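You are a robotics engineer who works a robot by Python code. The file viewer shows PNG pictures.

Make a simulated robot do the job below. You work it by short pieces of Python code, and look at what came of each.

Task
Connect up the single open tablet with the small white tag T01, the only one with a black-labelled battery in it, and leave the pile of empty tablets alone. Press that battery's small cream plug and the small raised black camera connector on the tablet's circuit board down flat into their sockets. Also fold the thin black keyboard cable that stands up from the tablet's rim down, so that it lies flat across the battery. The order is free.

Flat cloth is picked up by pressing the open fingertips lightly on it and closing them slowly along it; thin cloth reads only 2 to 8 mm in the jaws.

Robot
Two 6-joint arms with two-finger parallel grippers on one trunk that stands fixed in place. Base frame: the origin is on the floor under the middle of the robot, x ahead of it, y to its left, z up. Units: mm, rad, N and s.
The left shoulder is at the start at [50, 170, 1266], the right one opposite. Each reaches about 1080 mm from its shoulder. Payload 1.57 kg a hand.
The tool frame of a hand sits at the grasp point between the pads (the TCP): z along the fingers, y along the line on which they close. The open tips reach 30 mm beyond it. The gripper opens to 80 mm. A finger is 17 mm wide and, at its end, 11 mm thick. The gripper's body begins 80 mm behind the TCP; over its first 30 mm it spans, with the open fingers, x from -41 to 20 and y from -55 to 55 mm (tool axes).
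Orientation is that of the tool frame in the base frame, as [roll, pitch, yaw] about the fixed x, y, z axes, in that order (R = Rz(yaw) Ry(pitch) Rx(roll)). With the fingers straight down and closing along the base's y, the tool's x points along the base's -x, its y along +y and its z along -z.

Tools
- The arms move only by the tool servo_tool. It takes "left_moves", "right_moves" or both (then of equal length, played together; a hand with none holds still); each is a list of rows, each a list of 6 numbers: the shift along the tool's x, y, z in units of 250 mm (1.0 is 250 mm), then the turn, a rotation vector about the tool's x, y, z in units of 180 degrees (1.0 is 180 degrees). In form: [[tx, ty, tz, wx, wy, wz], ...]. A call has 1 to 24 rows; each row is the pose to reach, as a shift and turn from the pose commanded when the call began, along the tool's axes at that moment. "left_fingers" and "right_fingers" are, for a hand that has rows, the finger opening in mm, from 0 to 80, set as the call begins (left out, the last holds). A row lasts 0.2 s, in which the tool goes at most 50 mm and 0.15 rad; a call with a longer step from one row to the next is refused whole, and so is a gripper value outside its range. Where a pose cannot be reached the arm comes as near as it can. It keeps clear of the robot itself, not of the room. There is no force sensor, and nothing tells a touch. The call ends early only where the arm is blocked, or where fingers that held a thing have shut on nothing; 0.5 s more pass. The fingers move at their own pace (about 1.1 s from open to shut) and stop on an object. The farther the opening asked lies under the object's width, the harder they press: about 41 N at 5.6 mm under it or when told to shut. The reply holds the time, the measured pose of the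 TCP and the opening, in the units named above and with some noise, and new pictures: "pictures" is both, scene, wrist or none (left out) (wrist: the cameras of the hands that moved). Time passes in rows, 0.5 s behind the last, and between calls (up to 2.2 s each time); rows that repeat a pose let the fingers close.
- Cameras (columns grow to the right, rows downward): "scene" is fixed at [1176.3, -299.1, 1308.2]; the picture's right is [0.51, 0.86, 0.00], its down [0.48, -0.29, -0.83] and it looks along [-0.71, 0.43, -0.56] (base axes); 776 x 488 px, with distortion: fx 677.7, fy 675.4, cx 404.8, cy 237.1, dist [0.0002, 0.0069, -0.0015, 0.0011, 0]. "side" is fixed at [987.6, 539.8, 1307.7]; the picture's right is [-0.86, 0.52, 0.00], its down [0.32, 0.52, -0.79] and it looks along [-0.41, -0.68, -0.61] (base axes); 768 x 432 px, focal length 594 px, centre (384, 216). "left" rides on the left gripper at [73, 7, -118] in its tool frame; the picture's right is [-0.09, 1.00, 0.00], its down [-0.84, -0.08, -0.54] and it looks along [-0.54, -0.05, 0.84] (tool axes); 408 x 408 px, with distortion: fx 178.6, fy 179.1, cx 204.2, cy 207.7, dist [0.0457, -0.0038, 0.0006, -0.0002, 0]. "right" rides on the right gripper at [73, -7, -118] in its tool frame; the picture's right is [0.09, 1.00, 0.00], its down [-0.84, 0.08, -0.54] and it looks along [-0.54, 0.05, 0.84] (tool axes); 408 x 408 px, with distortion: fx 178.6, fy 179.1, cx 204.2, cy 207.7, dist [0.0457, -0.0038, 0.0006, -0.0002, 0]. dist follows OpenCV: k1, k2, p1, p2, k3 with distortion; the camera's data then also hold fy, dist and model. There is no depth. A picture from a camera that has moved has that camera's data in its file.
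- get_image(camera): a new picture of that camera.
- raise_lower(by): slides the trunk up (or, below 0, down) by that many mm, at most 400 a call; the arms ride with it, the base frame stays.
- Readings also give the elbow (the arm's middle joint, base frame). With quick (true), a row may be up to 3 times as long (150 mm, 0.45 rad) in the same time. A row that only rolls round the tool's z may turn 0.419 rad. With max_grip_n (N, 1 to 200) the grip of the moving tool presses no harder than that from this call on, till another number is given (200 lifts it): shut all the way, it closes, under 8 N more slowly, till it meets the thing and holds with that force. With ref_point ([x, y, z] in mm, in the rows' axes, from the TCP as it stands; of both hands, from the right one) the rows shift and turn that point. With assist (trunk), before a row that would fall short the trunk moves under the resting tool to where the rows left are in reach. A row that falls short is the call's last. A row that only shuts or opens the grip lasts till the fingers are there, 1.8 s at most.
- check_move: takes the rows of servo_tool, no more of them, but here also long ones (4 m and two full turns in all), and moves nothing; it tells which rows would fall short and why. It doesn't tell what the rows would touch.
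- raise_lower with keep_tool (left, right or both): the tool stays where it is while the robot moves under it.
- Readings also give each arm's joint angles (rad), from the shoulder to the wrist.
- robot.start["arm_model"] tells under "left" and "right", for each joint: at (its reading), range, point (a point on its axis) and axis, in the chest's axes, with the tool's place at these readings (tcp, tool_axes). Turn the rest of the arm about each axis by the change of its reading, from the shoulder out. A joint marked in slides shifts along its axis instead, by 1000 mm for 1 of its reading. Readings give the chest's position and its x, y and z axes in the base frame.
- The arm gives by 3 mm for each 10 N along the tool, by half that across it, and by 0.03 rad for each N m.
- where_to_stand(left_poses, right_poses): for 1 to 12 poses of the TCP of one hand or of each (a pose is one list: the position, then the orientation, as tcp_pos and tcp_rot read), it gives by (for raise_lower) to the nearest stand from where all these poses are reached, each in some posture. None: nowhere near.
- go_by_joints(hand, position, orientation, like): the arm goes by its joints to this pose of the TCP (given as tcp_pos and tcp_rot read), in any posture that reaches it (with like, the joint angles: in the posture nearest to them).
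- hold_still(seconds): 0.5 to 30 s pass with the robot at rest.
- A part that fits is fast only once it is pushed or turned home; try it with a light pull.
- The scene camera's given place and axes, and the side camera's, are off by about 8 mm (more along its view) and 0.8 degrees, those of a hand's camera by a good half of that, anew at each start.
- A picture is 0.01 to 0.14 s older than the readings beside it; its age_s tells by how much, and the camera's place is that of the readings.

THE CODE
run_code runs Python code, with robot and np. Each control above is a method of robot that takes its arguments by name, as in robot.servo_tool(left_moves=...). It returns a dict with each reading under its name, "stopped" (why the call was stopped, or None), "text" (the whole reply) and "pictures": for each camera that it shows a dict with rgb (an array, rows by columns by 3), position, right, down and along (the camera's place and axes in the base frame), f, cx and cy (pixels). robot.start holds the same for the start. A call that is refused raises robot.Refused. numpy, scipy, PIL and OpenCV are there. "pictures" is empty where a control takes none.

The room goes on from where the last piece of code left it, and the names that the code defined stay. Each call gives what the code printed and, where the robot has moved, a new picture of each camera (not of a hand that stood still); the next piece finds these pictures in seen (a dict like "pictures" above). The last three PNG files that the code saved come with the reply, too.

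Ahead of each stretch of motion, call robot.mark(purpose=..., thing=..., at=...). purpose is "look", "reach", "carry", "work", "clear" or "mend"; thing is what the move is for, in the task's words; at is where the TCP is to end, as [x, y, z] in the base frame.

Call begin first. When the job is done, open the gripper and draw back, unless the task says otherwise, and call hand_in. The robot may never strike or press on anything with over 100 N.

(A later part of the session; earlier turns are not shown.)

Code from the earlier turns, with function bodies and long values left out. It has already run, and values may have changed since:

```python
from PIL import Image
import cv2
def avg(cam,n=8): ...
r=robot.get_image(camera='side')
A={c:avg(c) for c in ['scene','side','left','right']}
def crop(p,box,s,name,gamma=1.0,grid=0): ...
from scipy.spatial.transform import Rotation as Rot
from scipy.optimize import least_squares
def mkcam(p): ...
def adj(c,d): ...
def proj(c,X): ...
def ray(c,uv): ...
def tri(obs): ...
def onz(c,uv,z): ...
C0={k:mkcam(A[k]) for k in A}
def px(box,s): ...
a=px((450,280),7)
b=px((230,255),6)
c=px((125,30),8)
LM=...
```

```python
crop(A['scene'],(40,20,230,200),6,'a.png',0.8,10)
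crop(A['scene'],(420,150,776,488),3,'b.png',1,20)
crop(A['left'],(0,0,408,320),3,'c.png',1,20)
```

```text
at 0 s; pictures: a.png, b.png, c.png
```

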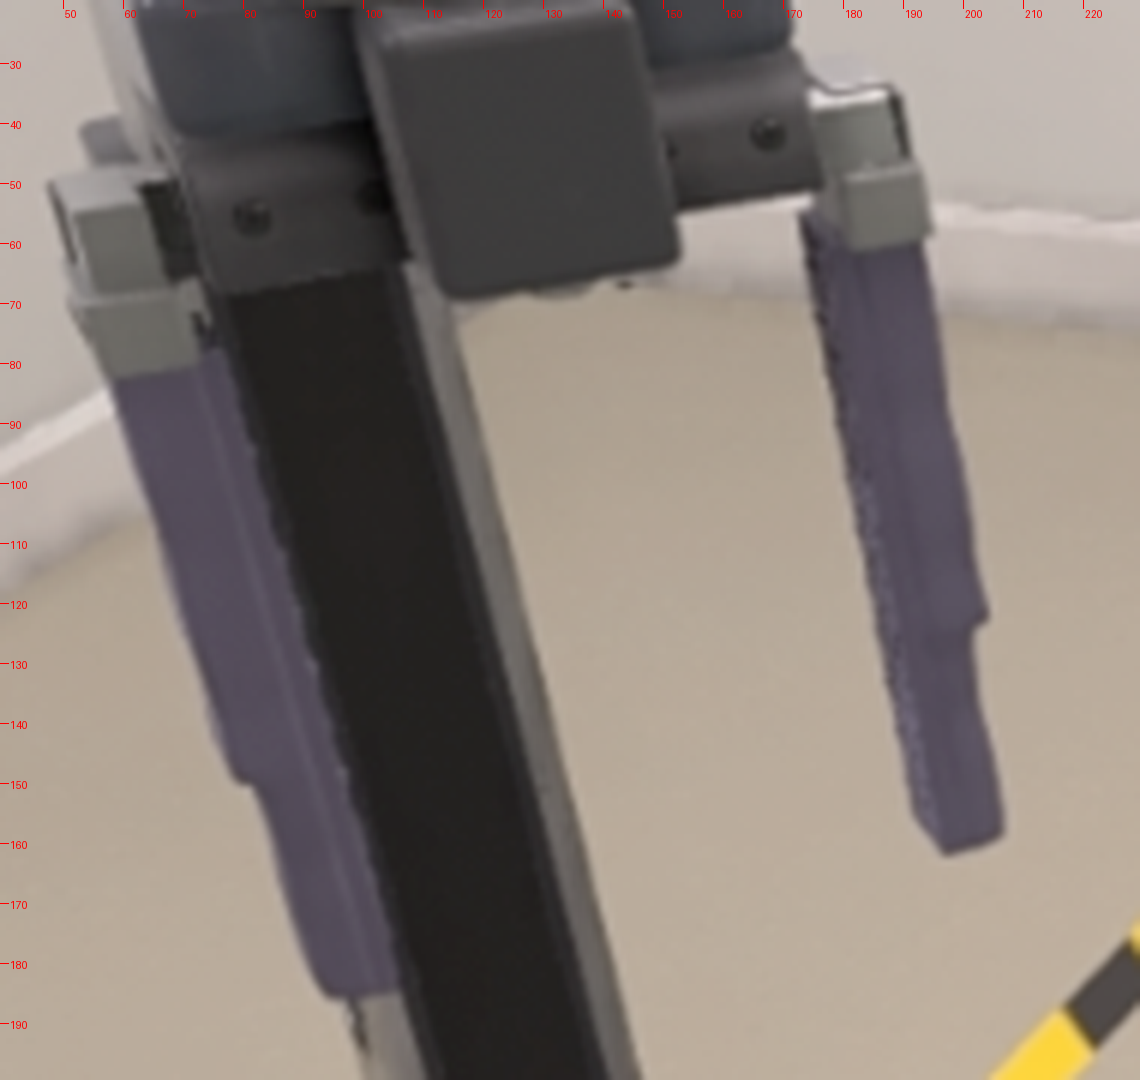

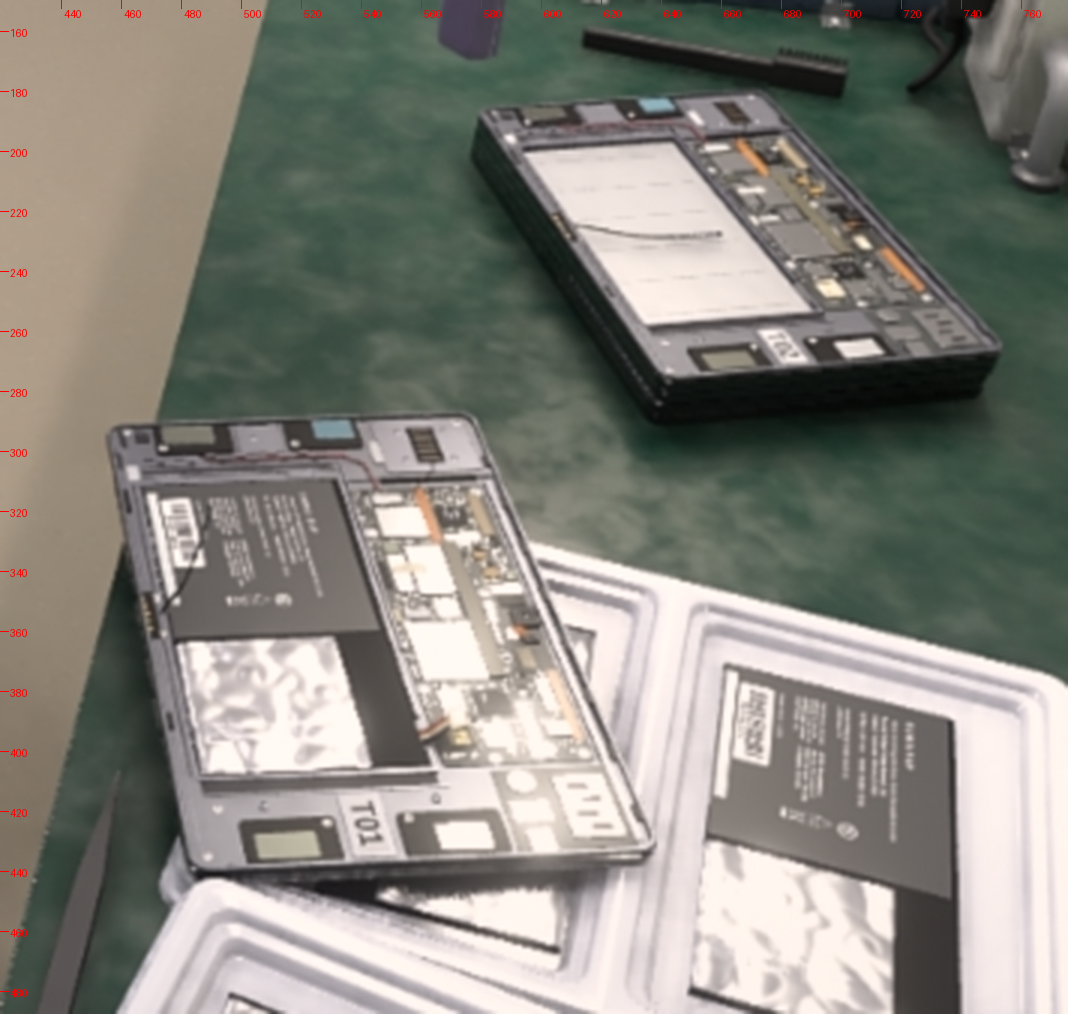

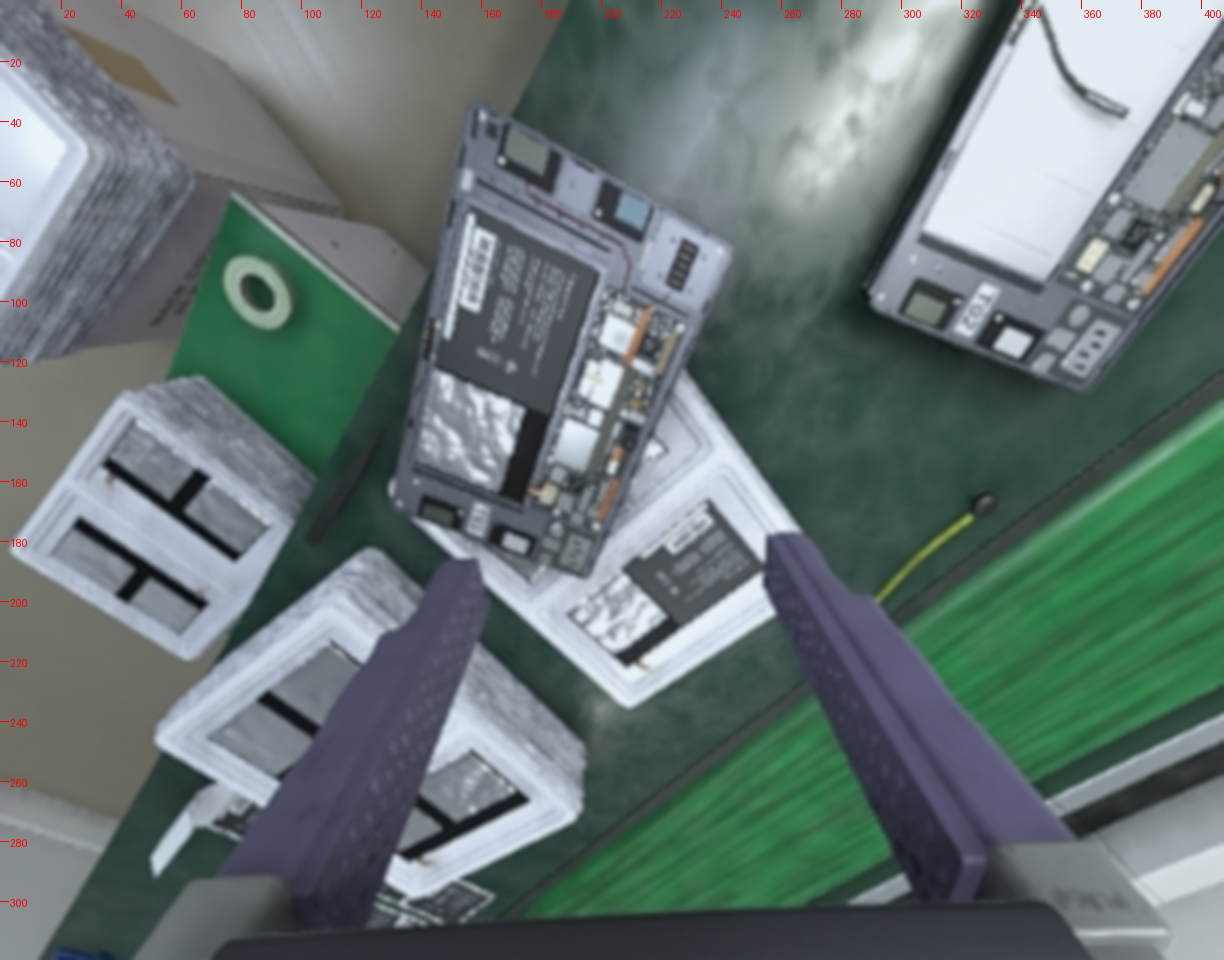

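```python
r_=px((280,160),9)
LM['s2']['right']=r_(607,186);LM['s3']['right']=r_(742,293);LM['s4']['right']=r_(943,391);LM['s5']['right']=r_(770,489);LM['blue']['right']=r_(815,302)
a=px((420,150),3);c=px((0,0),3)
LM['t2g']=dict(scene=a(724,358),left=c(928,300));LM['t2w']=dict(scene=a(861,347),left=c(1012,342))
a=px((555,20),7);b=px((300,70),7);a2=px((40,20),6)
KP=[('scene',(792.7,118.8,1014.5),a(114,1029)),('scene',(792.7,209.8,1014.5),a(601,880)),
('side',(792.7,220.8,1014.5),b(618,1066)),('side',(792.7,129.8,1014.5),b(253,693)),
('scene',(604.5,-171.5,1014.8),a2(975,848)),('scene',(604.5,-262.5,1014.8),a2(372,996))]
for n,X,uv in KP: print(n,proj(C0[n],X)-uv)
names=['scene','side','left','right'];keys=list(LM)
def res(x):
    C={n:adj(C0[n],x[6*i:6*i+6]) for i,n in enumerate(names)}
    X=x[24:].reshape(-1,3);r=[]
    for i,n in enumerate(names):
        s=1 if i<2 else .55
        r+=list(x[6*i:6*i+3]/(np.array([5,5,8])*s))+list(x[6*i+3:6*i+6]/(np.radians(.55)*s))
    for k,Xk in zip(keys,X):
        for n,uv in LM[k].items(): r+=list((proj(C[n],Xk)-uv)/.3)
    for n,Xk,uv in KP: r+=list((proj(C[n],Xk)-uv)/1.0)
    return np.array(r)
x0=np.r_[np.zeros(24),np.concatenate([tri([(C0[n],uv) for n,uv in LM[k].items()])[0] for k in keys])]
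s=least_squares(res,x0,x_scale='jac');x=s.x
C={n:adj(C0[n],x[6*i:6*i+6]) for i,n in enumerate(names)}
for i,n in enumerate(names): print(n,x[6*i:6*i+3],np.degrees(x[6*i+3:6*i+6]))
XL=dict(zip(keys,x[24:].reshape(-1,3)))
for k in keys: print(k,XL[k],[np.round(proj(C[n],XL[k])-uv,1) for n,uv in LM[k].items()])
for n,X,uv in KP: print(n,proj(C[n],X)-uv)
cov=np.linalg.inv(s.jac.T@s.jac);print(np.sqrt(np.diag(cov))[24:].reshape(-1,3)[6])
```

```text
scene [12.35  2.75]
scene [13.44  0.83]
side [-1.48  0.13]
side [-1.63  0.27]
scene [3.28 1.78]
scene [0.51 2.27]
scene [  1.28   2.94 -15.16] [ 0.04 -0.5  -0.08]
side [ 0.56  0.77 -4.38] [-0.07  0.18  0.03]
left [-2.42 -0.24  5.95] [-0.05 -0.01 -0.05]
right [-0.91 -0.69  2.23] [-0.01  0.13  0.13]
s1 [649.96 111.42 767.71] [array([-0. , -0.1]), array([0.1, 0.1]), array([-0.1,  0.1])]
s2 [667.24 117.69 768.37] [array([0.1, 0.1]), array([-0.1, -0.1]), array([ 0. , -0.1]), array([-0.,  0.])]
s3 [693.48 167.57 768.38] [array([0.2, 0. ]), array([-0.,  0.]), array([-0.2, -0.1]), array([ 0., -0.])]
s4 [717.57 236.39 767.56] [array([-0. , -0.1]), array([0.1, 0. ]), array([-0.1,  0.2]), array([-0.1, -0.1])]
s5 [754.29 213.04 765.97] [array([-0.2, -0. ]), array([0.1, 0.1]), array([-0.2,  0.2]), array([0.1, 0.1])]
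s6 [880.58 145.41 766.69] [array([-0., -0.]), array([-0. ,  0.1]), array([-0. ,  0.1])]
s7 [866.12 116.98 766.92] [array([0.1, 0.1]), array([ 0. , -0.1]), array([-0. , -0.2])]
s8 [872.21  70.76 769.57] [array([0.1, 0.1]), array([ 0.1, -0.1])]
s9 [859.51  45.52 769.46] [array([0.1, 0.1]), array([ 0.1, -0.2]), array([ 0.1, -0. ])]
s10 [834.09  18.41 767.69] [array([-0.1, -0.2]), array([-0.3,  0.2]), array([-0. , -0.1])]
s11 [849.45   2.42 768.88] [array([-0.1, -0. ]), array([-0., -0.]), array([0.3, 0.1])]
blue [694.45 187.1  768.31] [array([0. , 0.1]), array([-0.1, -0.1]), array([ 0.3, -0.1]), array([-0.1, -0. ])]
t2g [754.08 357.32 778.96] [array([ 0.1, -0. ]), array([-0.1, -0.1])]
t2w [782.01 411.27 781.88] [array([-0.1,  0. ]), array([0.1, 0.1])]
scene [0.3  0.69]
scene [-0.29 -0.58]
side [-0.32 -0.18]
side [0.08 0.5 ]
scene [0.11 0.07]
scene [-0.45 -0.02]
[1.13 1.   1.11]
at 0 s; pictures: none, as the robot has not moved
```

```python
U=XL['s11']-XL['s1']+XL['s6']-XL['s5'];U[2]=0;U/=np.linalg.norm(U);V=np.array([-U[1],U[0],0]);Z=np.array([0,0,1.])
O=(XL['s11']+XL['s1'])/2;O[2]=0
print(U,V,O,np.degrees(np.arctan2(U[1],U[0])))
def T(X): X=np.array(X,float)-O; return np.array([X@U,X@V,X[2]])
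def W(u,v,z): return O+u*U+v*V+z*Z
from PIL import ImageDraw
def ortho(cam,rgb,z,ur,vr,s,name=None,gamma=1):
    us=np.arange(ur[0],ur[1],1/s);vs=np.arange(vr[1],vr[0],-1/s)
    uu,vv=np.meshgrid(us,vs);X=O+uu.reshape(-1,1)*U+vv.reshape(-1,1)*V+z*Z
    m=proj(cam,X).astype(np.float32).reshape(len(vs),len(us),2)
    im=cv2.remap(rgb,m[...,0],m[...,1],cv2.INTER_CUBIC);im=(255*(im/255.)**gamma).astype(np.uint8)
    im=Image.fromarray(im);d=ImageDraw.Draw(im);g=10 if s>5 else 20
    for u in range(int(np.ceil(ur[0]/g))*g,int(ur[1]),g):
        X_=(u-ur[0])*s;d.line([(X_,0),(X_,8)],fill='red');d.text((X_+2,8),str(u),fill='red')
    for v in range(int(np.ceil(vr[0]/g))*g,int(vr[1]),g):
        Y=(vr[1]-v)*s;d.line([(0,Y),(8,Y)],fill='red');d.text((10,Y-4),str(v),fill='red')
    if name: im.save(name)
    return im
for n,f in zip(['scene','side','left'],'abc'): ortho(C[n],A[n]['rgb'],767,(-130,130),(-15,160),5.5,f+'.png')
a=px((540,330),12);b=px((275,335),12);c=px((165,120),14)
def tt(name,**o):
    X,e=tri([(C[n],uv) for n,uv in o.items()]);print(name,X,T(X),e);return X
tt('conn top',scene=a(608,372),side=b(630,520),left=c(547,502))
tt('conn socket',scene=a(665,470),side=b(612,585),right=r_(453,692))
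tt('lens',scene=a(665,303),side=b(833,617),left=c(626,390))
tt('plug',scene=a(392,715),side=b(240,225),left=c(245,635))
tt('plug socket',scene=a(405,785),side=b(240,290))
a=px((450,280),7);b=px((230,255),6)
tt('cable root',scene=a(168,518),side=b(728,236),right=r_(243,425))
tt('cable tip',scene=a(279,268),side=b(641,45),right=r_(328,618))
tt('batt corner',scene=a(567,577),side=b(654,473))
tt('batt corner2',scene=a(657,879),side=b(329,485))
tt('batt corner3',scene=a(201,591),side=b(657,262))
tt('shield',scene=a(930,675),side=b(522,696))
tt('shield',scene=a(888,540),side=b(681,688))
```

```text
[ 0.88 -0.48  0.  ] [0.48 0.88 0.  ] [749.7   56.92   0.  ] -28.465356574718182
conn top [832.37 160.87 775.37] [ 23.13 130.78 775.37] [array([3.42, 1.24]), array([ 0.63, -1.42]), array([-0.75, -0.97])]
conn socket [836.1  161.28 766.96] [ 26.21 132.92 766.96] [array([0.13, 0.39]), array([-0.29, -0.32]), array([ 0.25, -0.1 ])]
lens [820.73 175.92 768.55] [  5.72 138.47 768.55] [array([0.08, 0.25]), array([-0.16, -0.38]), array([ 0.18, -0.13])]
plug [850.5  112.71 775.1 ] [ 62.02  97.09 775.1 ] [array([ 0.4 , -0.19]), array([-0.19,  0.23]), array([-0.24, -0.19])]
plug socket [851.81 113.53 767.13] [ 62.78  98.43 767.13] [array([-0.33, -0.35]), array([-0.3 ,  0.32])]
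cable root [746.92  57.33 768.73] [ -2.64  -0.96 768.73] [array([-0.91,  0.27]), array([0.54, 0.41]), array([0.11, 0.43])]
cable tip [765.22  58.52 832.98] [ 12.88   8.81 832.98] [array([-2.19,  2.23]), array([0.21, 0.23]), array([1.52, 0.77])]
batt corner [790.83 106.13 767.86] [ 12.7   62.86 767.86] [array([0.05, 0.06]), array([ 0.05, -0.06])]
batt corner2 [847.5   75.89 768.16] [ 76.94  63.29 768.16] [array([0.09, 0.1 ]), array([ 0.08, -0.09])]
batt corner3 [762.79  53.93 767.39] [ 12.93   3.61 767.39] [array([0.19, 0.25]), array([ 0.17, -0.22])]
shield [836.95 141.38 767.32] [ 36.45 115.83 767.32] [array([0.08, 0.08]), array([ 0.07, -0.08])]
shield [811.32 156.02 768.39] [  6.93 116.48 768.39] [array([-0.13, -0.15]), array([-0.13,  0.15])]
at 0 s; pictures: a.png, b.png, c.png
```

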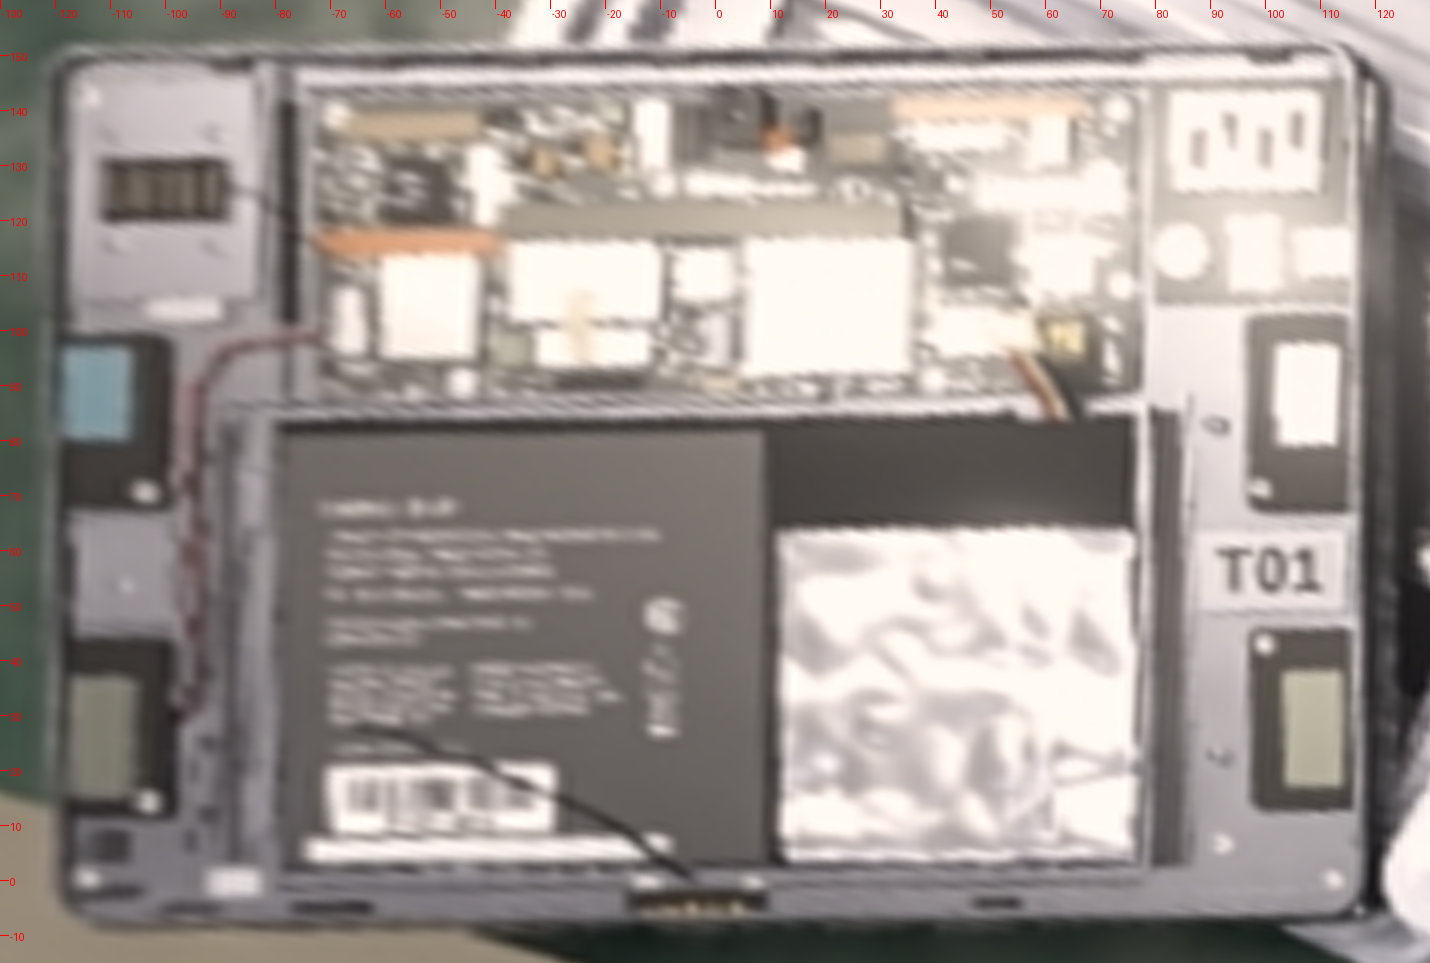

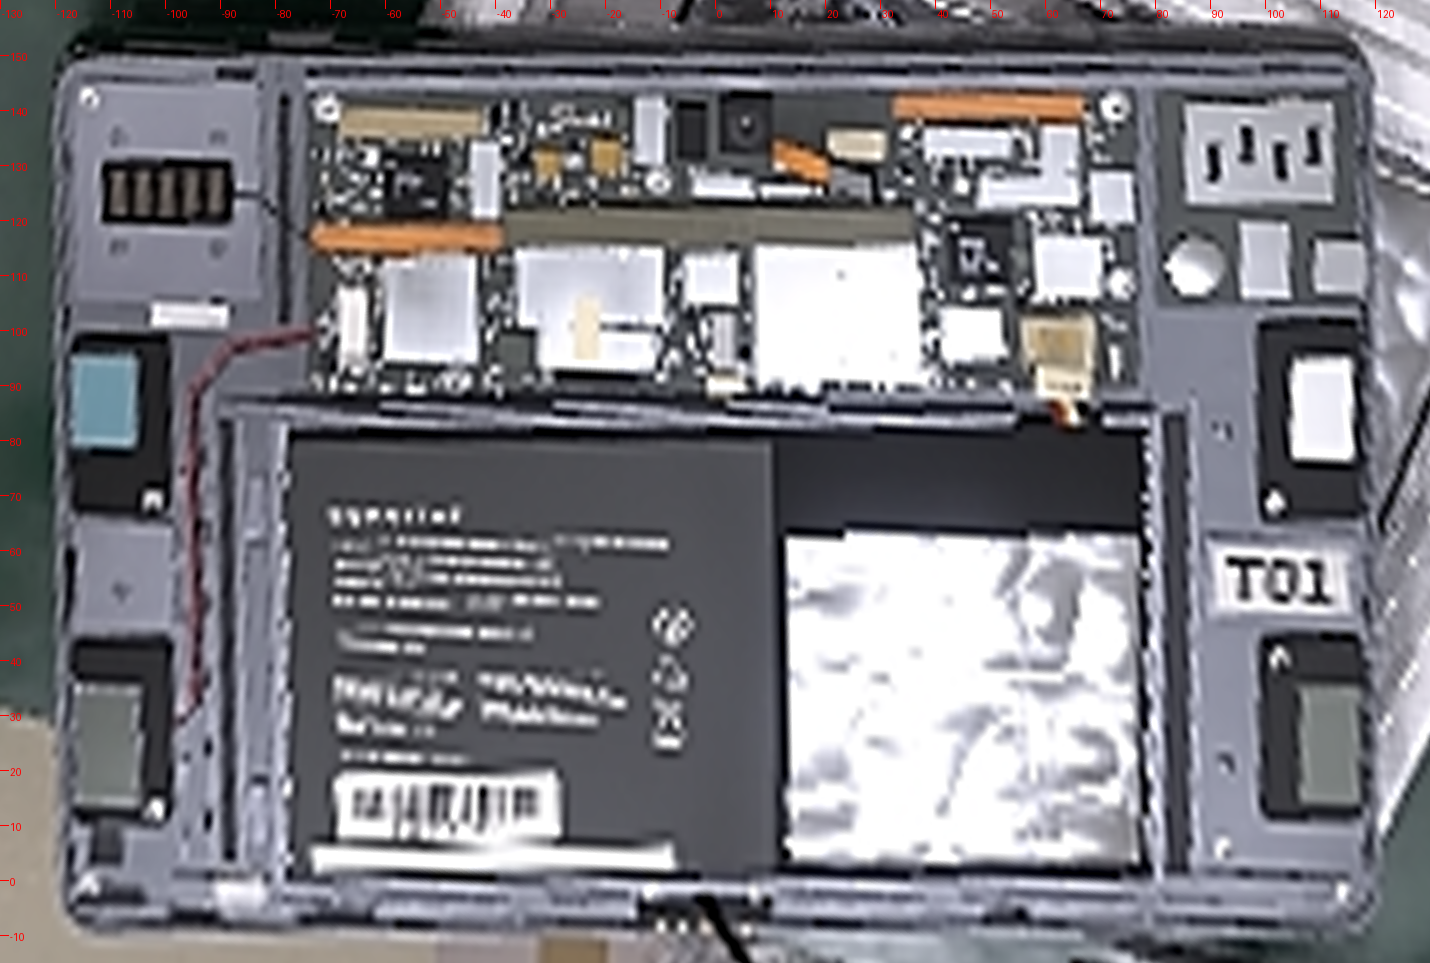

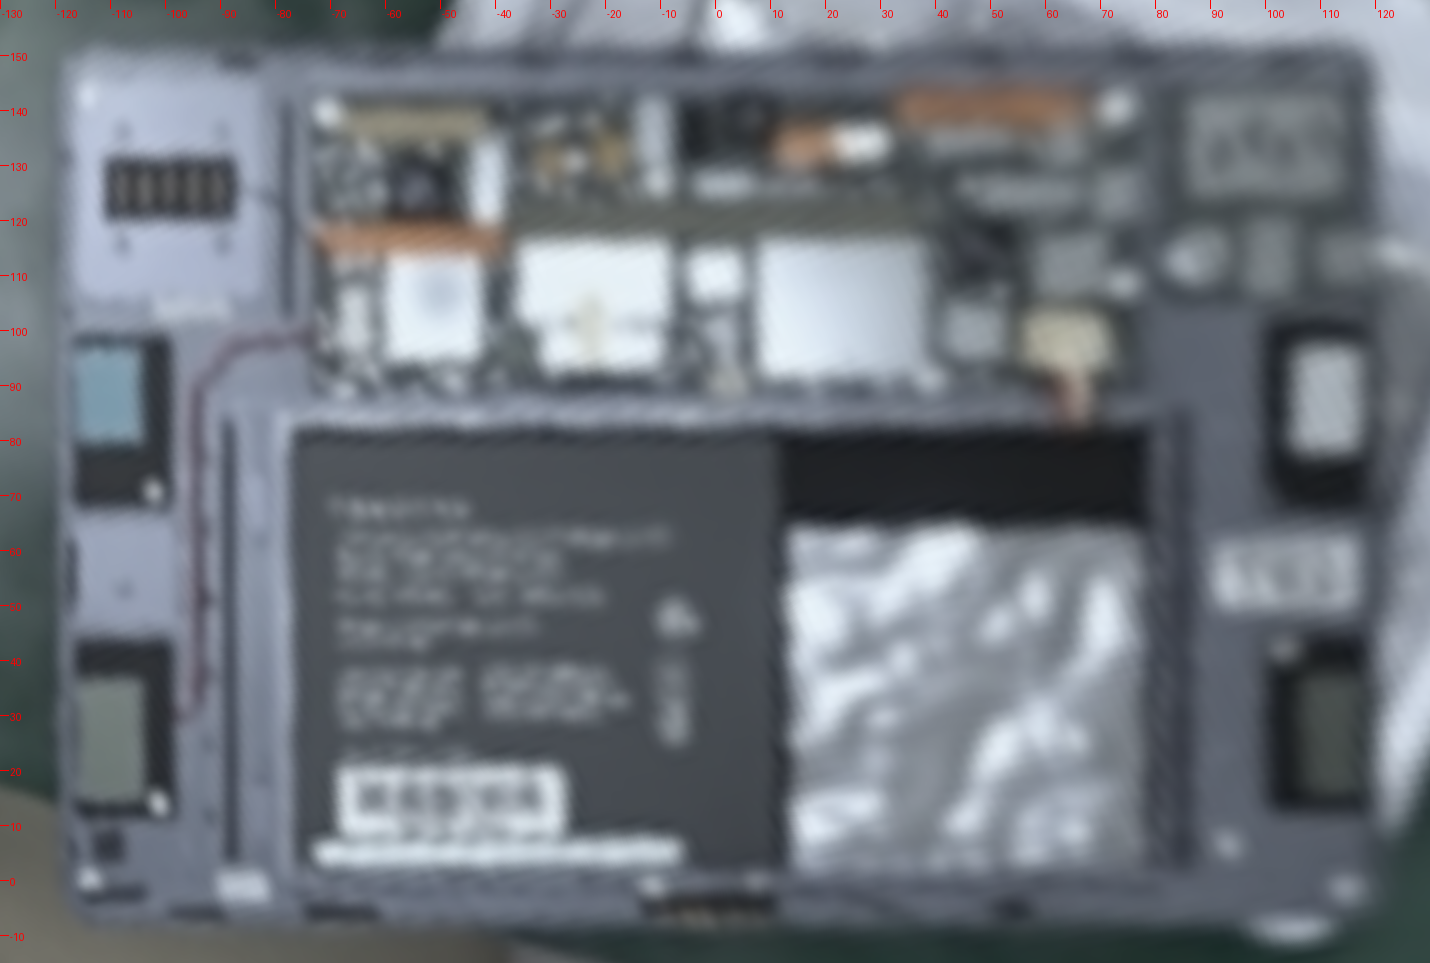

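```python
ortho(C['left'],A['left']['rgb'],760,(-200,320),(-120,330),2.4,'a.png')
a=px((540,330),12);b=px((275,335),12);c=px((165,120),14)
tt('conn top',side=b(630,520),left=c(547,502))
tt('conn top',scene=a(675,392),side=b(630,520),left=c(547,502))
tt('flex end',side=b(672,540),left=c(560,468))
tt('conn end',side=b(585,520),left=c(537,535))
tt('flex start',side=b(778,568),left=c(580,400))
crop(A['scene'],(460,305,510,365),16,'b.png',.7,10)
crop(A['right'],(295,198,330,238),24,'c.png',.7,10)
```

```text
conn top [834.16 162.44 776.  ] [ 23.95 133.02 776.  ] [array([-0.23, -0.07]), array([ 0.07, -0.11])]
conn top [834.19 162.32 775.68] [ 24.04 132.93 775.68] [array([ 0.02, -0.1 ]), array([-0.29,  0.05]), array([ 0.01, -0.13])]
flex end [830.59 164.48 772.76] [ 19.85 133.11 772.76] [array([0.21, 0.06]), array([-0.06,  0.1 ])]
conn end [838.29 160.78 777.14] [ 28.37 133.53 777.14] [array([-0.62, -0.19]), array([ 0.19, -0.29])]
flex start [822.17 168.38 767.38] [ 10.58 132.52 767.38] [array([0.1 , 0.03]), array([-0.03,  0.05])]
at 0 s; pictures: a.png, b.png, c.png
```

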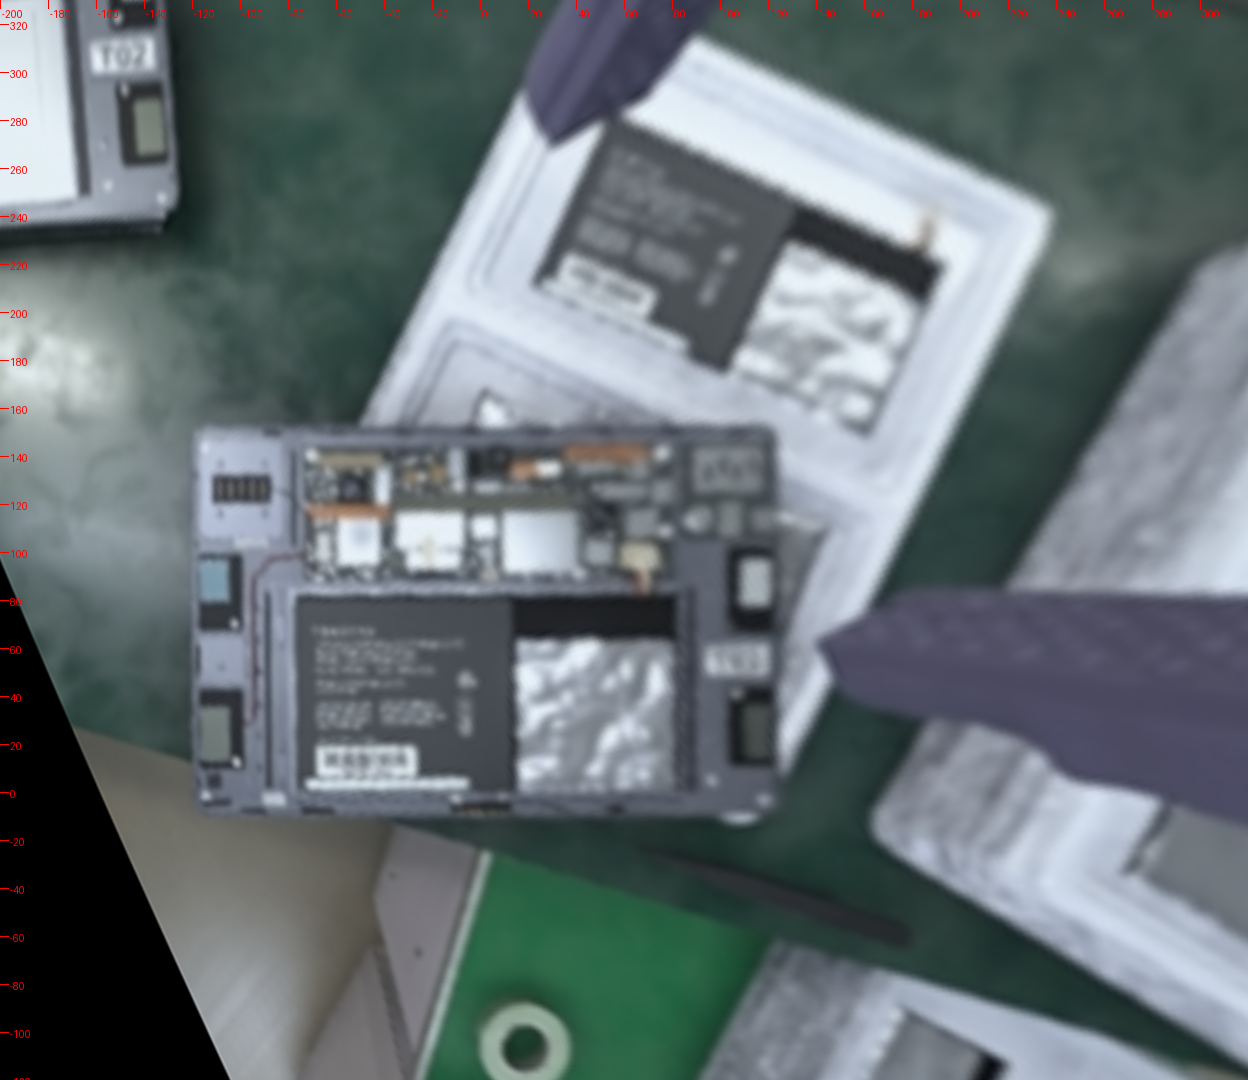

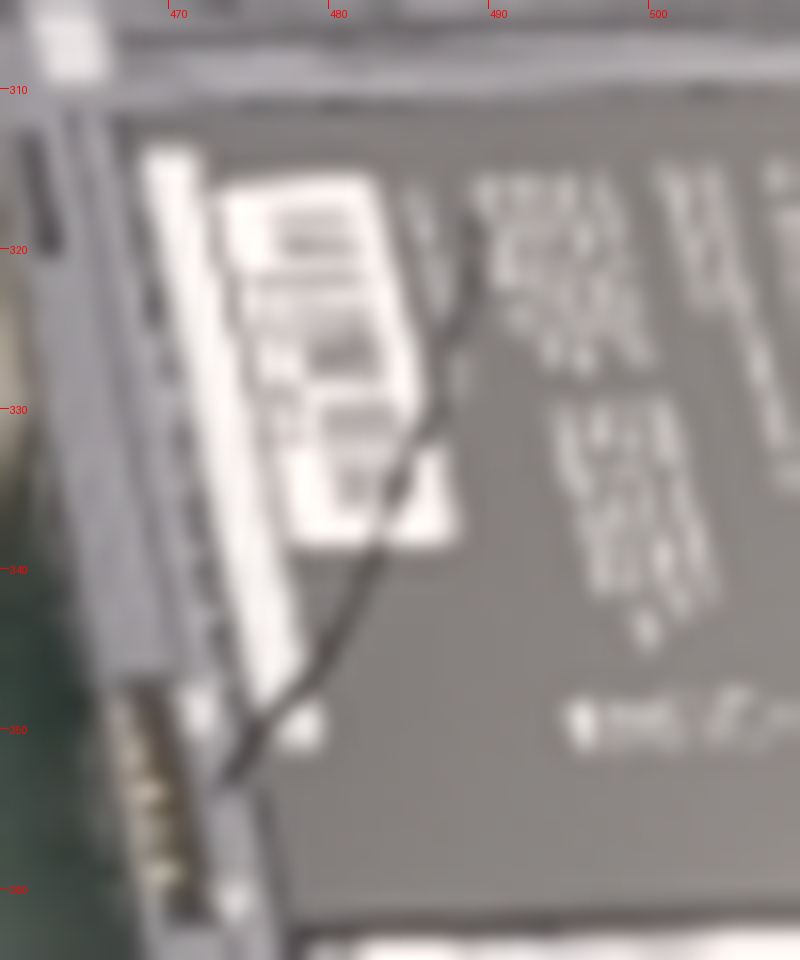

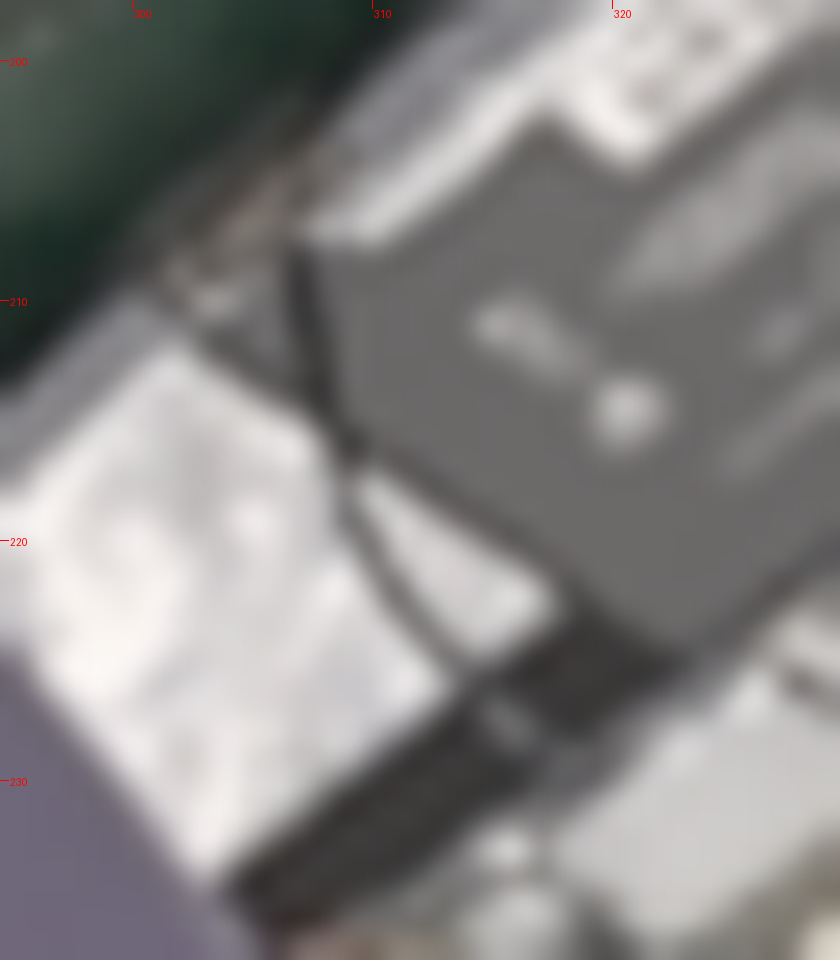

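```python
tt('cable tip',scene=np.array([489,317.5]),side=px((230,255),6)(641,45),right=np.array([318.7,229.5]))
for dz in [10,30,60,200]:
    print(dz,robot.check_move(left_moves=[[0,0,dz/250,0,0,0]])['text'])
Rw=np.c_[-V,-U,-Z];print(np.linalg.det(Rw));rpy=Rot.from_matrix(Rw).as_euler('xyz');print(rpy)
print(robot.where_to_stand(left_poses=[list(W(13,-22,845))+list(rpy)])['text'])
print(robot.where_to_stand(left_poses=[list(W(13,-22,845))+list(rpy),list(W(13,55,795))+list(rpy),list(W(63,98,792))+list(rpy),list(W(26,133,792))+list(rpy)])['text'])
im=Image.fromarray(A['right']['rgb']).resize((1224,1224),Image.LANCZOS);d=ImageDraw.Draw(im)
for z in [1015,900,800,750,600,400,0]:
    p=(proj(C['right'],[596,-217,z])+.5)*3;d.ellipse([p[0]-3,p[1]-3,p[0]+3,p[1]+3],fill='red');d.text((p[0]+5,p[1]),str(z),fill='red')
im.save('a.png')
crop(A['side'],(0,0,768,432),2,'b.png',1,50)
```

```text
cable tip [765.56  60.39 835.18] [ 12.29  10.61 835.18] [array([-0.09,  0.55]), array([ 0.59, -0.15]), array([0.03, 0.24])]
10 left hand would fall short: row 1 (row 1: the arm can't take that pose from this posture; short by 10.0 mm and 0.0 rad; no clear posture reaches the last pose from here; with assist the robot looks for a place from which the rows are in reach)
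30 left hand would fall short: row 1 (row 1: the arm can't take that pose from this posture; short by 30.0 mm and 0.0 rad; no clear posture reaches the last pose from here; with assist the robot looks for a place from which the rows are in reach)
60 left hand would fall short: row 1 (row 1: the arm can't take that pose from this posture; short by 60.0 mm and 0.0 rad; no clear posture reaches the last pose from here; with assist the robot looks for a place from which the rows are in reach)
200 left hand would fall short: row 1 (row 1: the arm can't take that pose from this posture; short by 200.0 mm and 0.0 rad; the last pose is in reach with the trunk moved by -200.0 mm; with assist the robot looks for a place from which the rows are in reach)
1.0
[-3.14  0.   -2.07]
by: -200.0
by: None
at 0 s; pictures: scene, side, a.png, b.png
```

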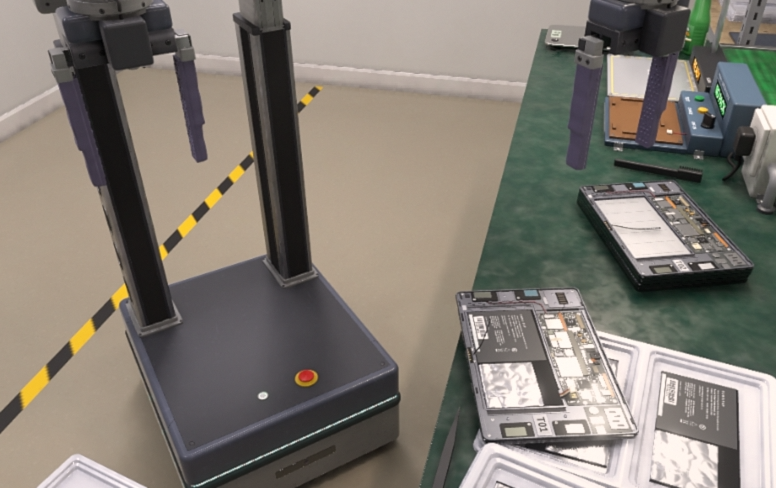

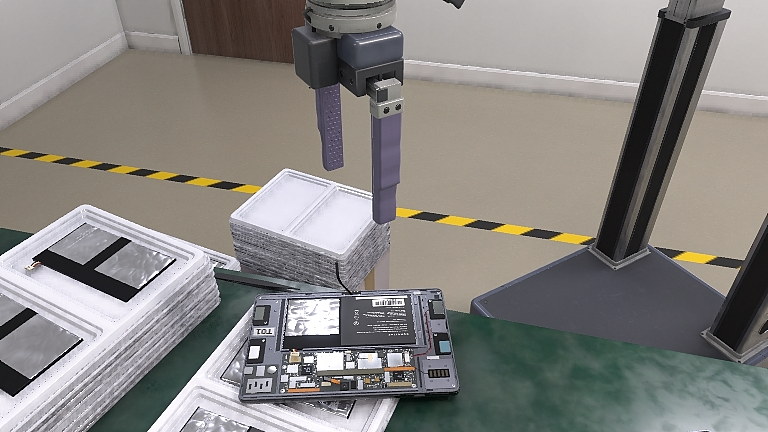

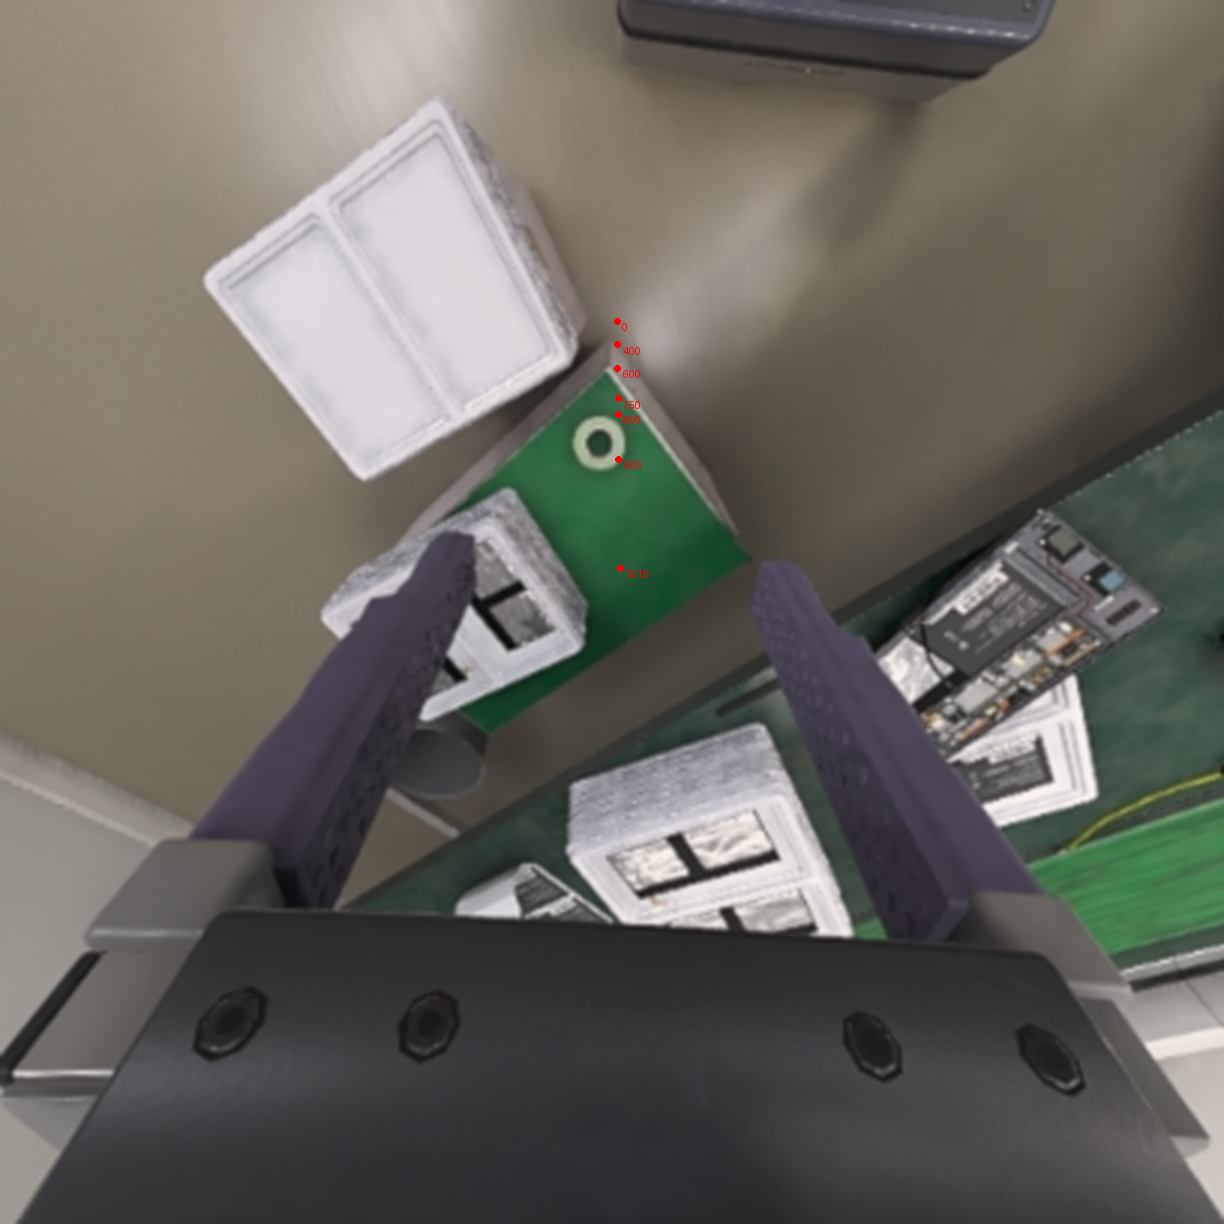

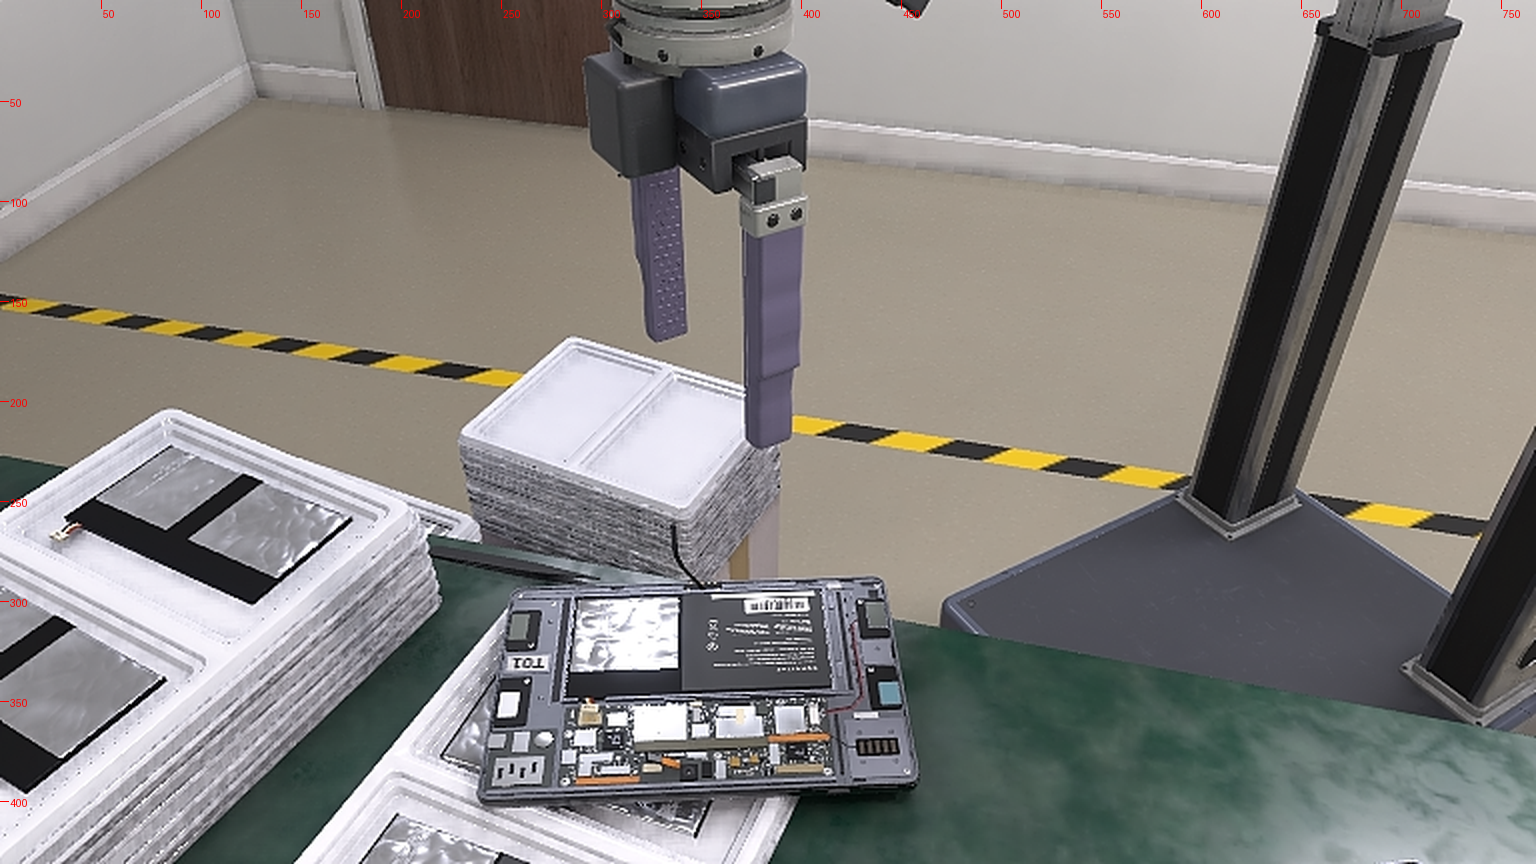

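```python
b=px((0,0),2);r3=px((0,0),3)
tt('stack1',side=b(573,338),right=r3(205,282));tt('stack2',side=b(460,432),right=r3(365,480));tt('stack3',side=b(683,515),right=r3(572,358))
tt('tape',left=r3(258,292),right=r3(599,443))
tt('tall stack corner',side=b(418,508),right=r3(785,785),left=r3(332,600))
tt('low stack corner',right=r3(585,645),left=r3(252,495))
def mkrows(p0,R0,poses):
    return [list(R0.T@(np.array(p)-p0)/250)+list(Rot.from_matrix(R0.T@R).as_rotvec()/np.pi) for p,R in poses]
def ease(n): 
    t=np.arange(1,n+1)/n; return t*t*(3-2*t)
def line(p0,R0,p1,R1,n):
    w=Rot.from_matrix(R0.T@R1).as_rotvec()
    return [(p0+(p1-p0)*s,R0@Rot.from_rotvec(w*s).as_matrix()) for s in ease(n)]
cp=np.array([792.7,169.8,1044.5]);cR=np.diag([-1.,1,-1])
ps=line(cp,cR,W(10,-18,1044.5),Rw,11)
print(robot.check_move(left_moves=mkrows(cp,cR,ps))['text'])
```

```text
stack1 [ 571.85 -620.09  527.13] [ 166.33 -679.93  527.13] [array([-1.  , -0.39]), array([ 0.5 , -0.73])]
stack2 [ 752.63 -500.32  532.44] [ 268.17 -488.48  532.44] [array([-0.03, -0.02]), array([ 0.01, -0.02])]
stack3 [ 602.75 -266.34  521.58] [  24.89 -354.22  521.58] [array([0.88, 0.1 ]), array([-0.32,  0.5 ])]
tape [ 708.67 -230.18  425.97] [ 100.77 -271.94  425.97] [array([-0.05,  0.39]), array([ 0.16, -0.28])]
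tall stack corner [891.35 -38.27 830.37] [169.9  -16.17 830.37] [array([0.25, 0.6 ]), array([-0.15,  0.65]), array([-0.16, -0.62])]
low stack corner [ 890.21 -221.59  615.97] [ 256.26 -177.87  615.97] [array([ 1.86, -3.2 ]), array([-1.65,  4.06])]
every row is in reach
at 0 s; pictures: scene, side
```

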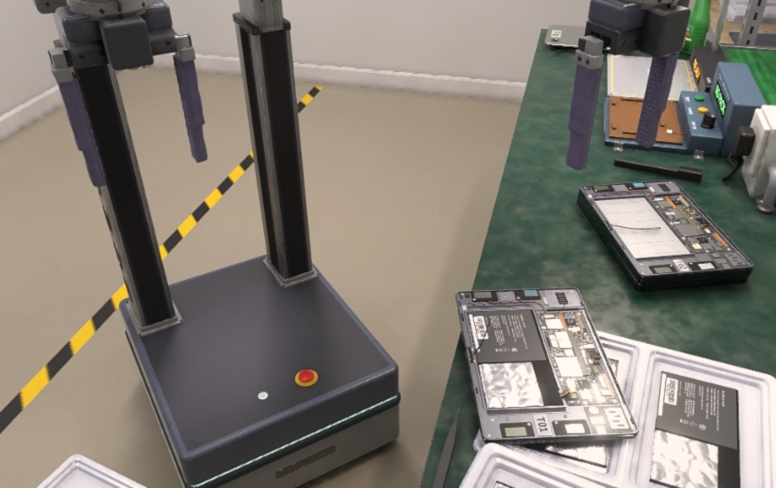

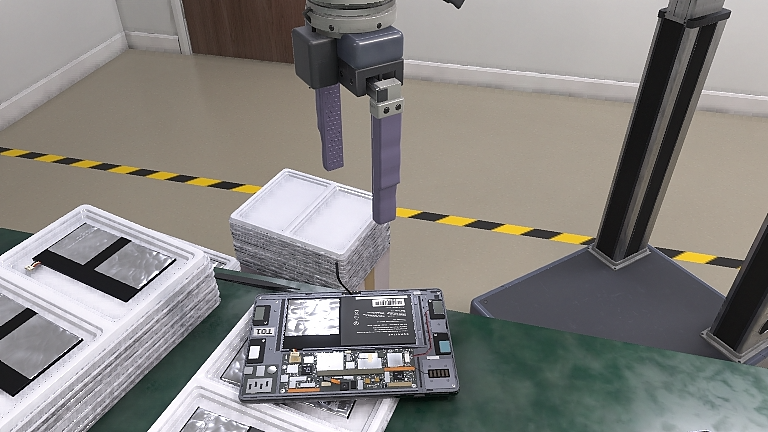

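```python
def show(r):
    p=np.array(r['left_tcp_pos']);R=Rot.from_euler('xyz',r['left_tcp_rot']).as_matrix()
    print('t',r['time'],'stop',r['stopped'],'tcp',p,'tipT',T(p+R[:,2]*30),'err',p-cp,'rot err',np.round(Rot.from_matrix(cR.T@R).as_rotvec()*1000,1),'w',r['left_gripper_width'],'chest',r['chest position'])
def go(ps,**k):
    global cp,cR,last
    last=robot.servo_tool(left_moves=mkrows(cp,cR,ps),**k);cp,cR=np.array(ps[-1][0]),ps[-1][1];show(last);return last
def lift(by):
    global cp,last
    last=robot.raise_lower(by=by);cp=cp+by*Z;show(last);return last
robot.mark(purpose='reach',thing='thin black keyboard cable',at=list(W(10,-20,825)))
go(line(cp,cR,W(10,-20,1044.5),Rw,12),left_fingers=0)
r=lift(-219.5);print(r['text'])
B={c:avg(c,6 if c!='left' else 16) for c in ['scene','side','left']}
crop(B['scene'],(430,260,540,380),9,'a.png',.8,10)
crop(B['side'],(295,210,395,320),10,'b.png',.8,10)
crop(B['left'],(104,60,304,260),5,'c.png',.8,10)
```

```text
t 3.6 stop None tcp [ 748.6   36.6 1045.2] tipT [   8.7   -18.42 1015.2 ] err [-0.36  2.03  0.7 ] rot err [-0.6  1.  -1.6] w 0.0 chest [1.5, -0.4, 1264.1]
t 6.8 stop None tcp [748.9  35.5 824.3] tipT [  9.49 -19.24 794.3 ] err [-0.06  0.93 -0.7 ] rot err [-0.6  1.  -1.6] w 0.0 chest [-0.1, -1.0, 1046.4]
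time: 6.8
left_tcp_pos: [748.9, 35.5, 824.3]
left_tcp_rot: [3.141, -0.001, -2.066]
left_gripper_width: 0.0
left_joint angles: [-0.19, 0.0, 0.141, 0.169, 0.0, -1.573, 1.267]
left_elbow: [650.0, 55.6, 1047.7]
right_tcp_pos: [596.6, -218.2, 825.5]
right_tcp_rot: [-3.142, -0.001, -3.141]
right_gripper_width: 80.1
right_joint angles: [0.087, 0.0, 0.066, 0.082, 0.0, -1.571, -0.087]
right_elbow: [495.7, -209.7, 1042.8]
trunk travel left (down, up): [-551.0, 419.0]
chest position: [-0.1, -1.0, 1046.4]
chest axes: [[1.0, 0.0, -0.0006], [0.0, 1.0, 0.0003], [0.0006, -0.0003, 1.0]]
at 7 s; pictures: scene, right, left, side, a.png, b.png, c.png
```

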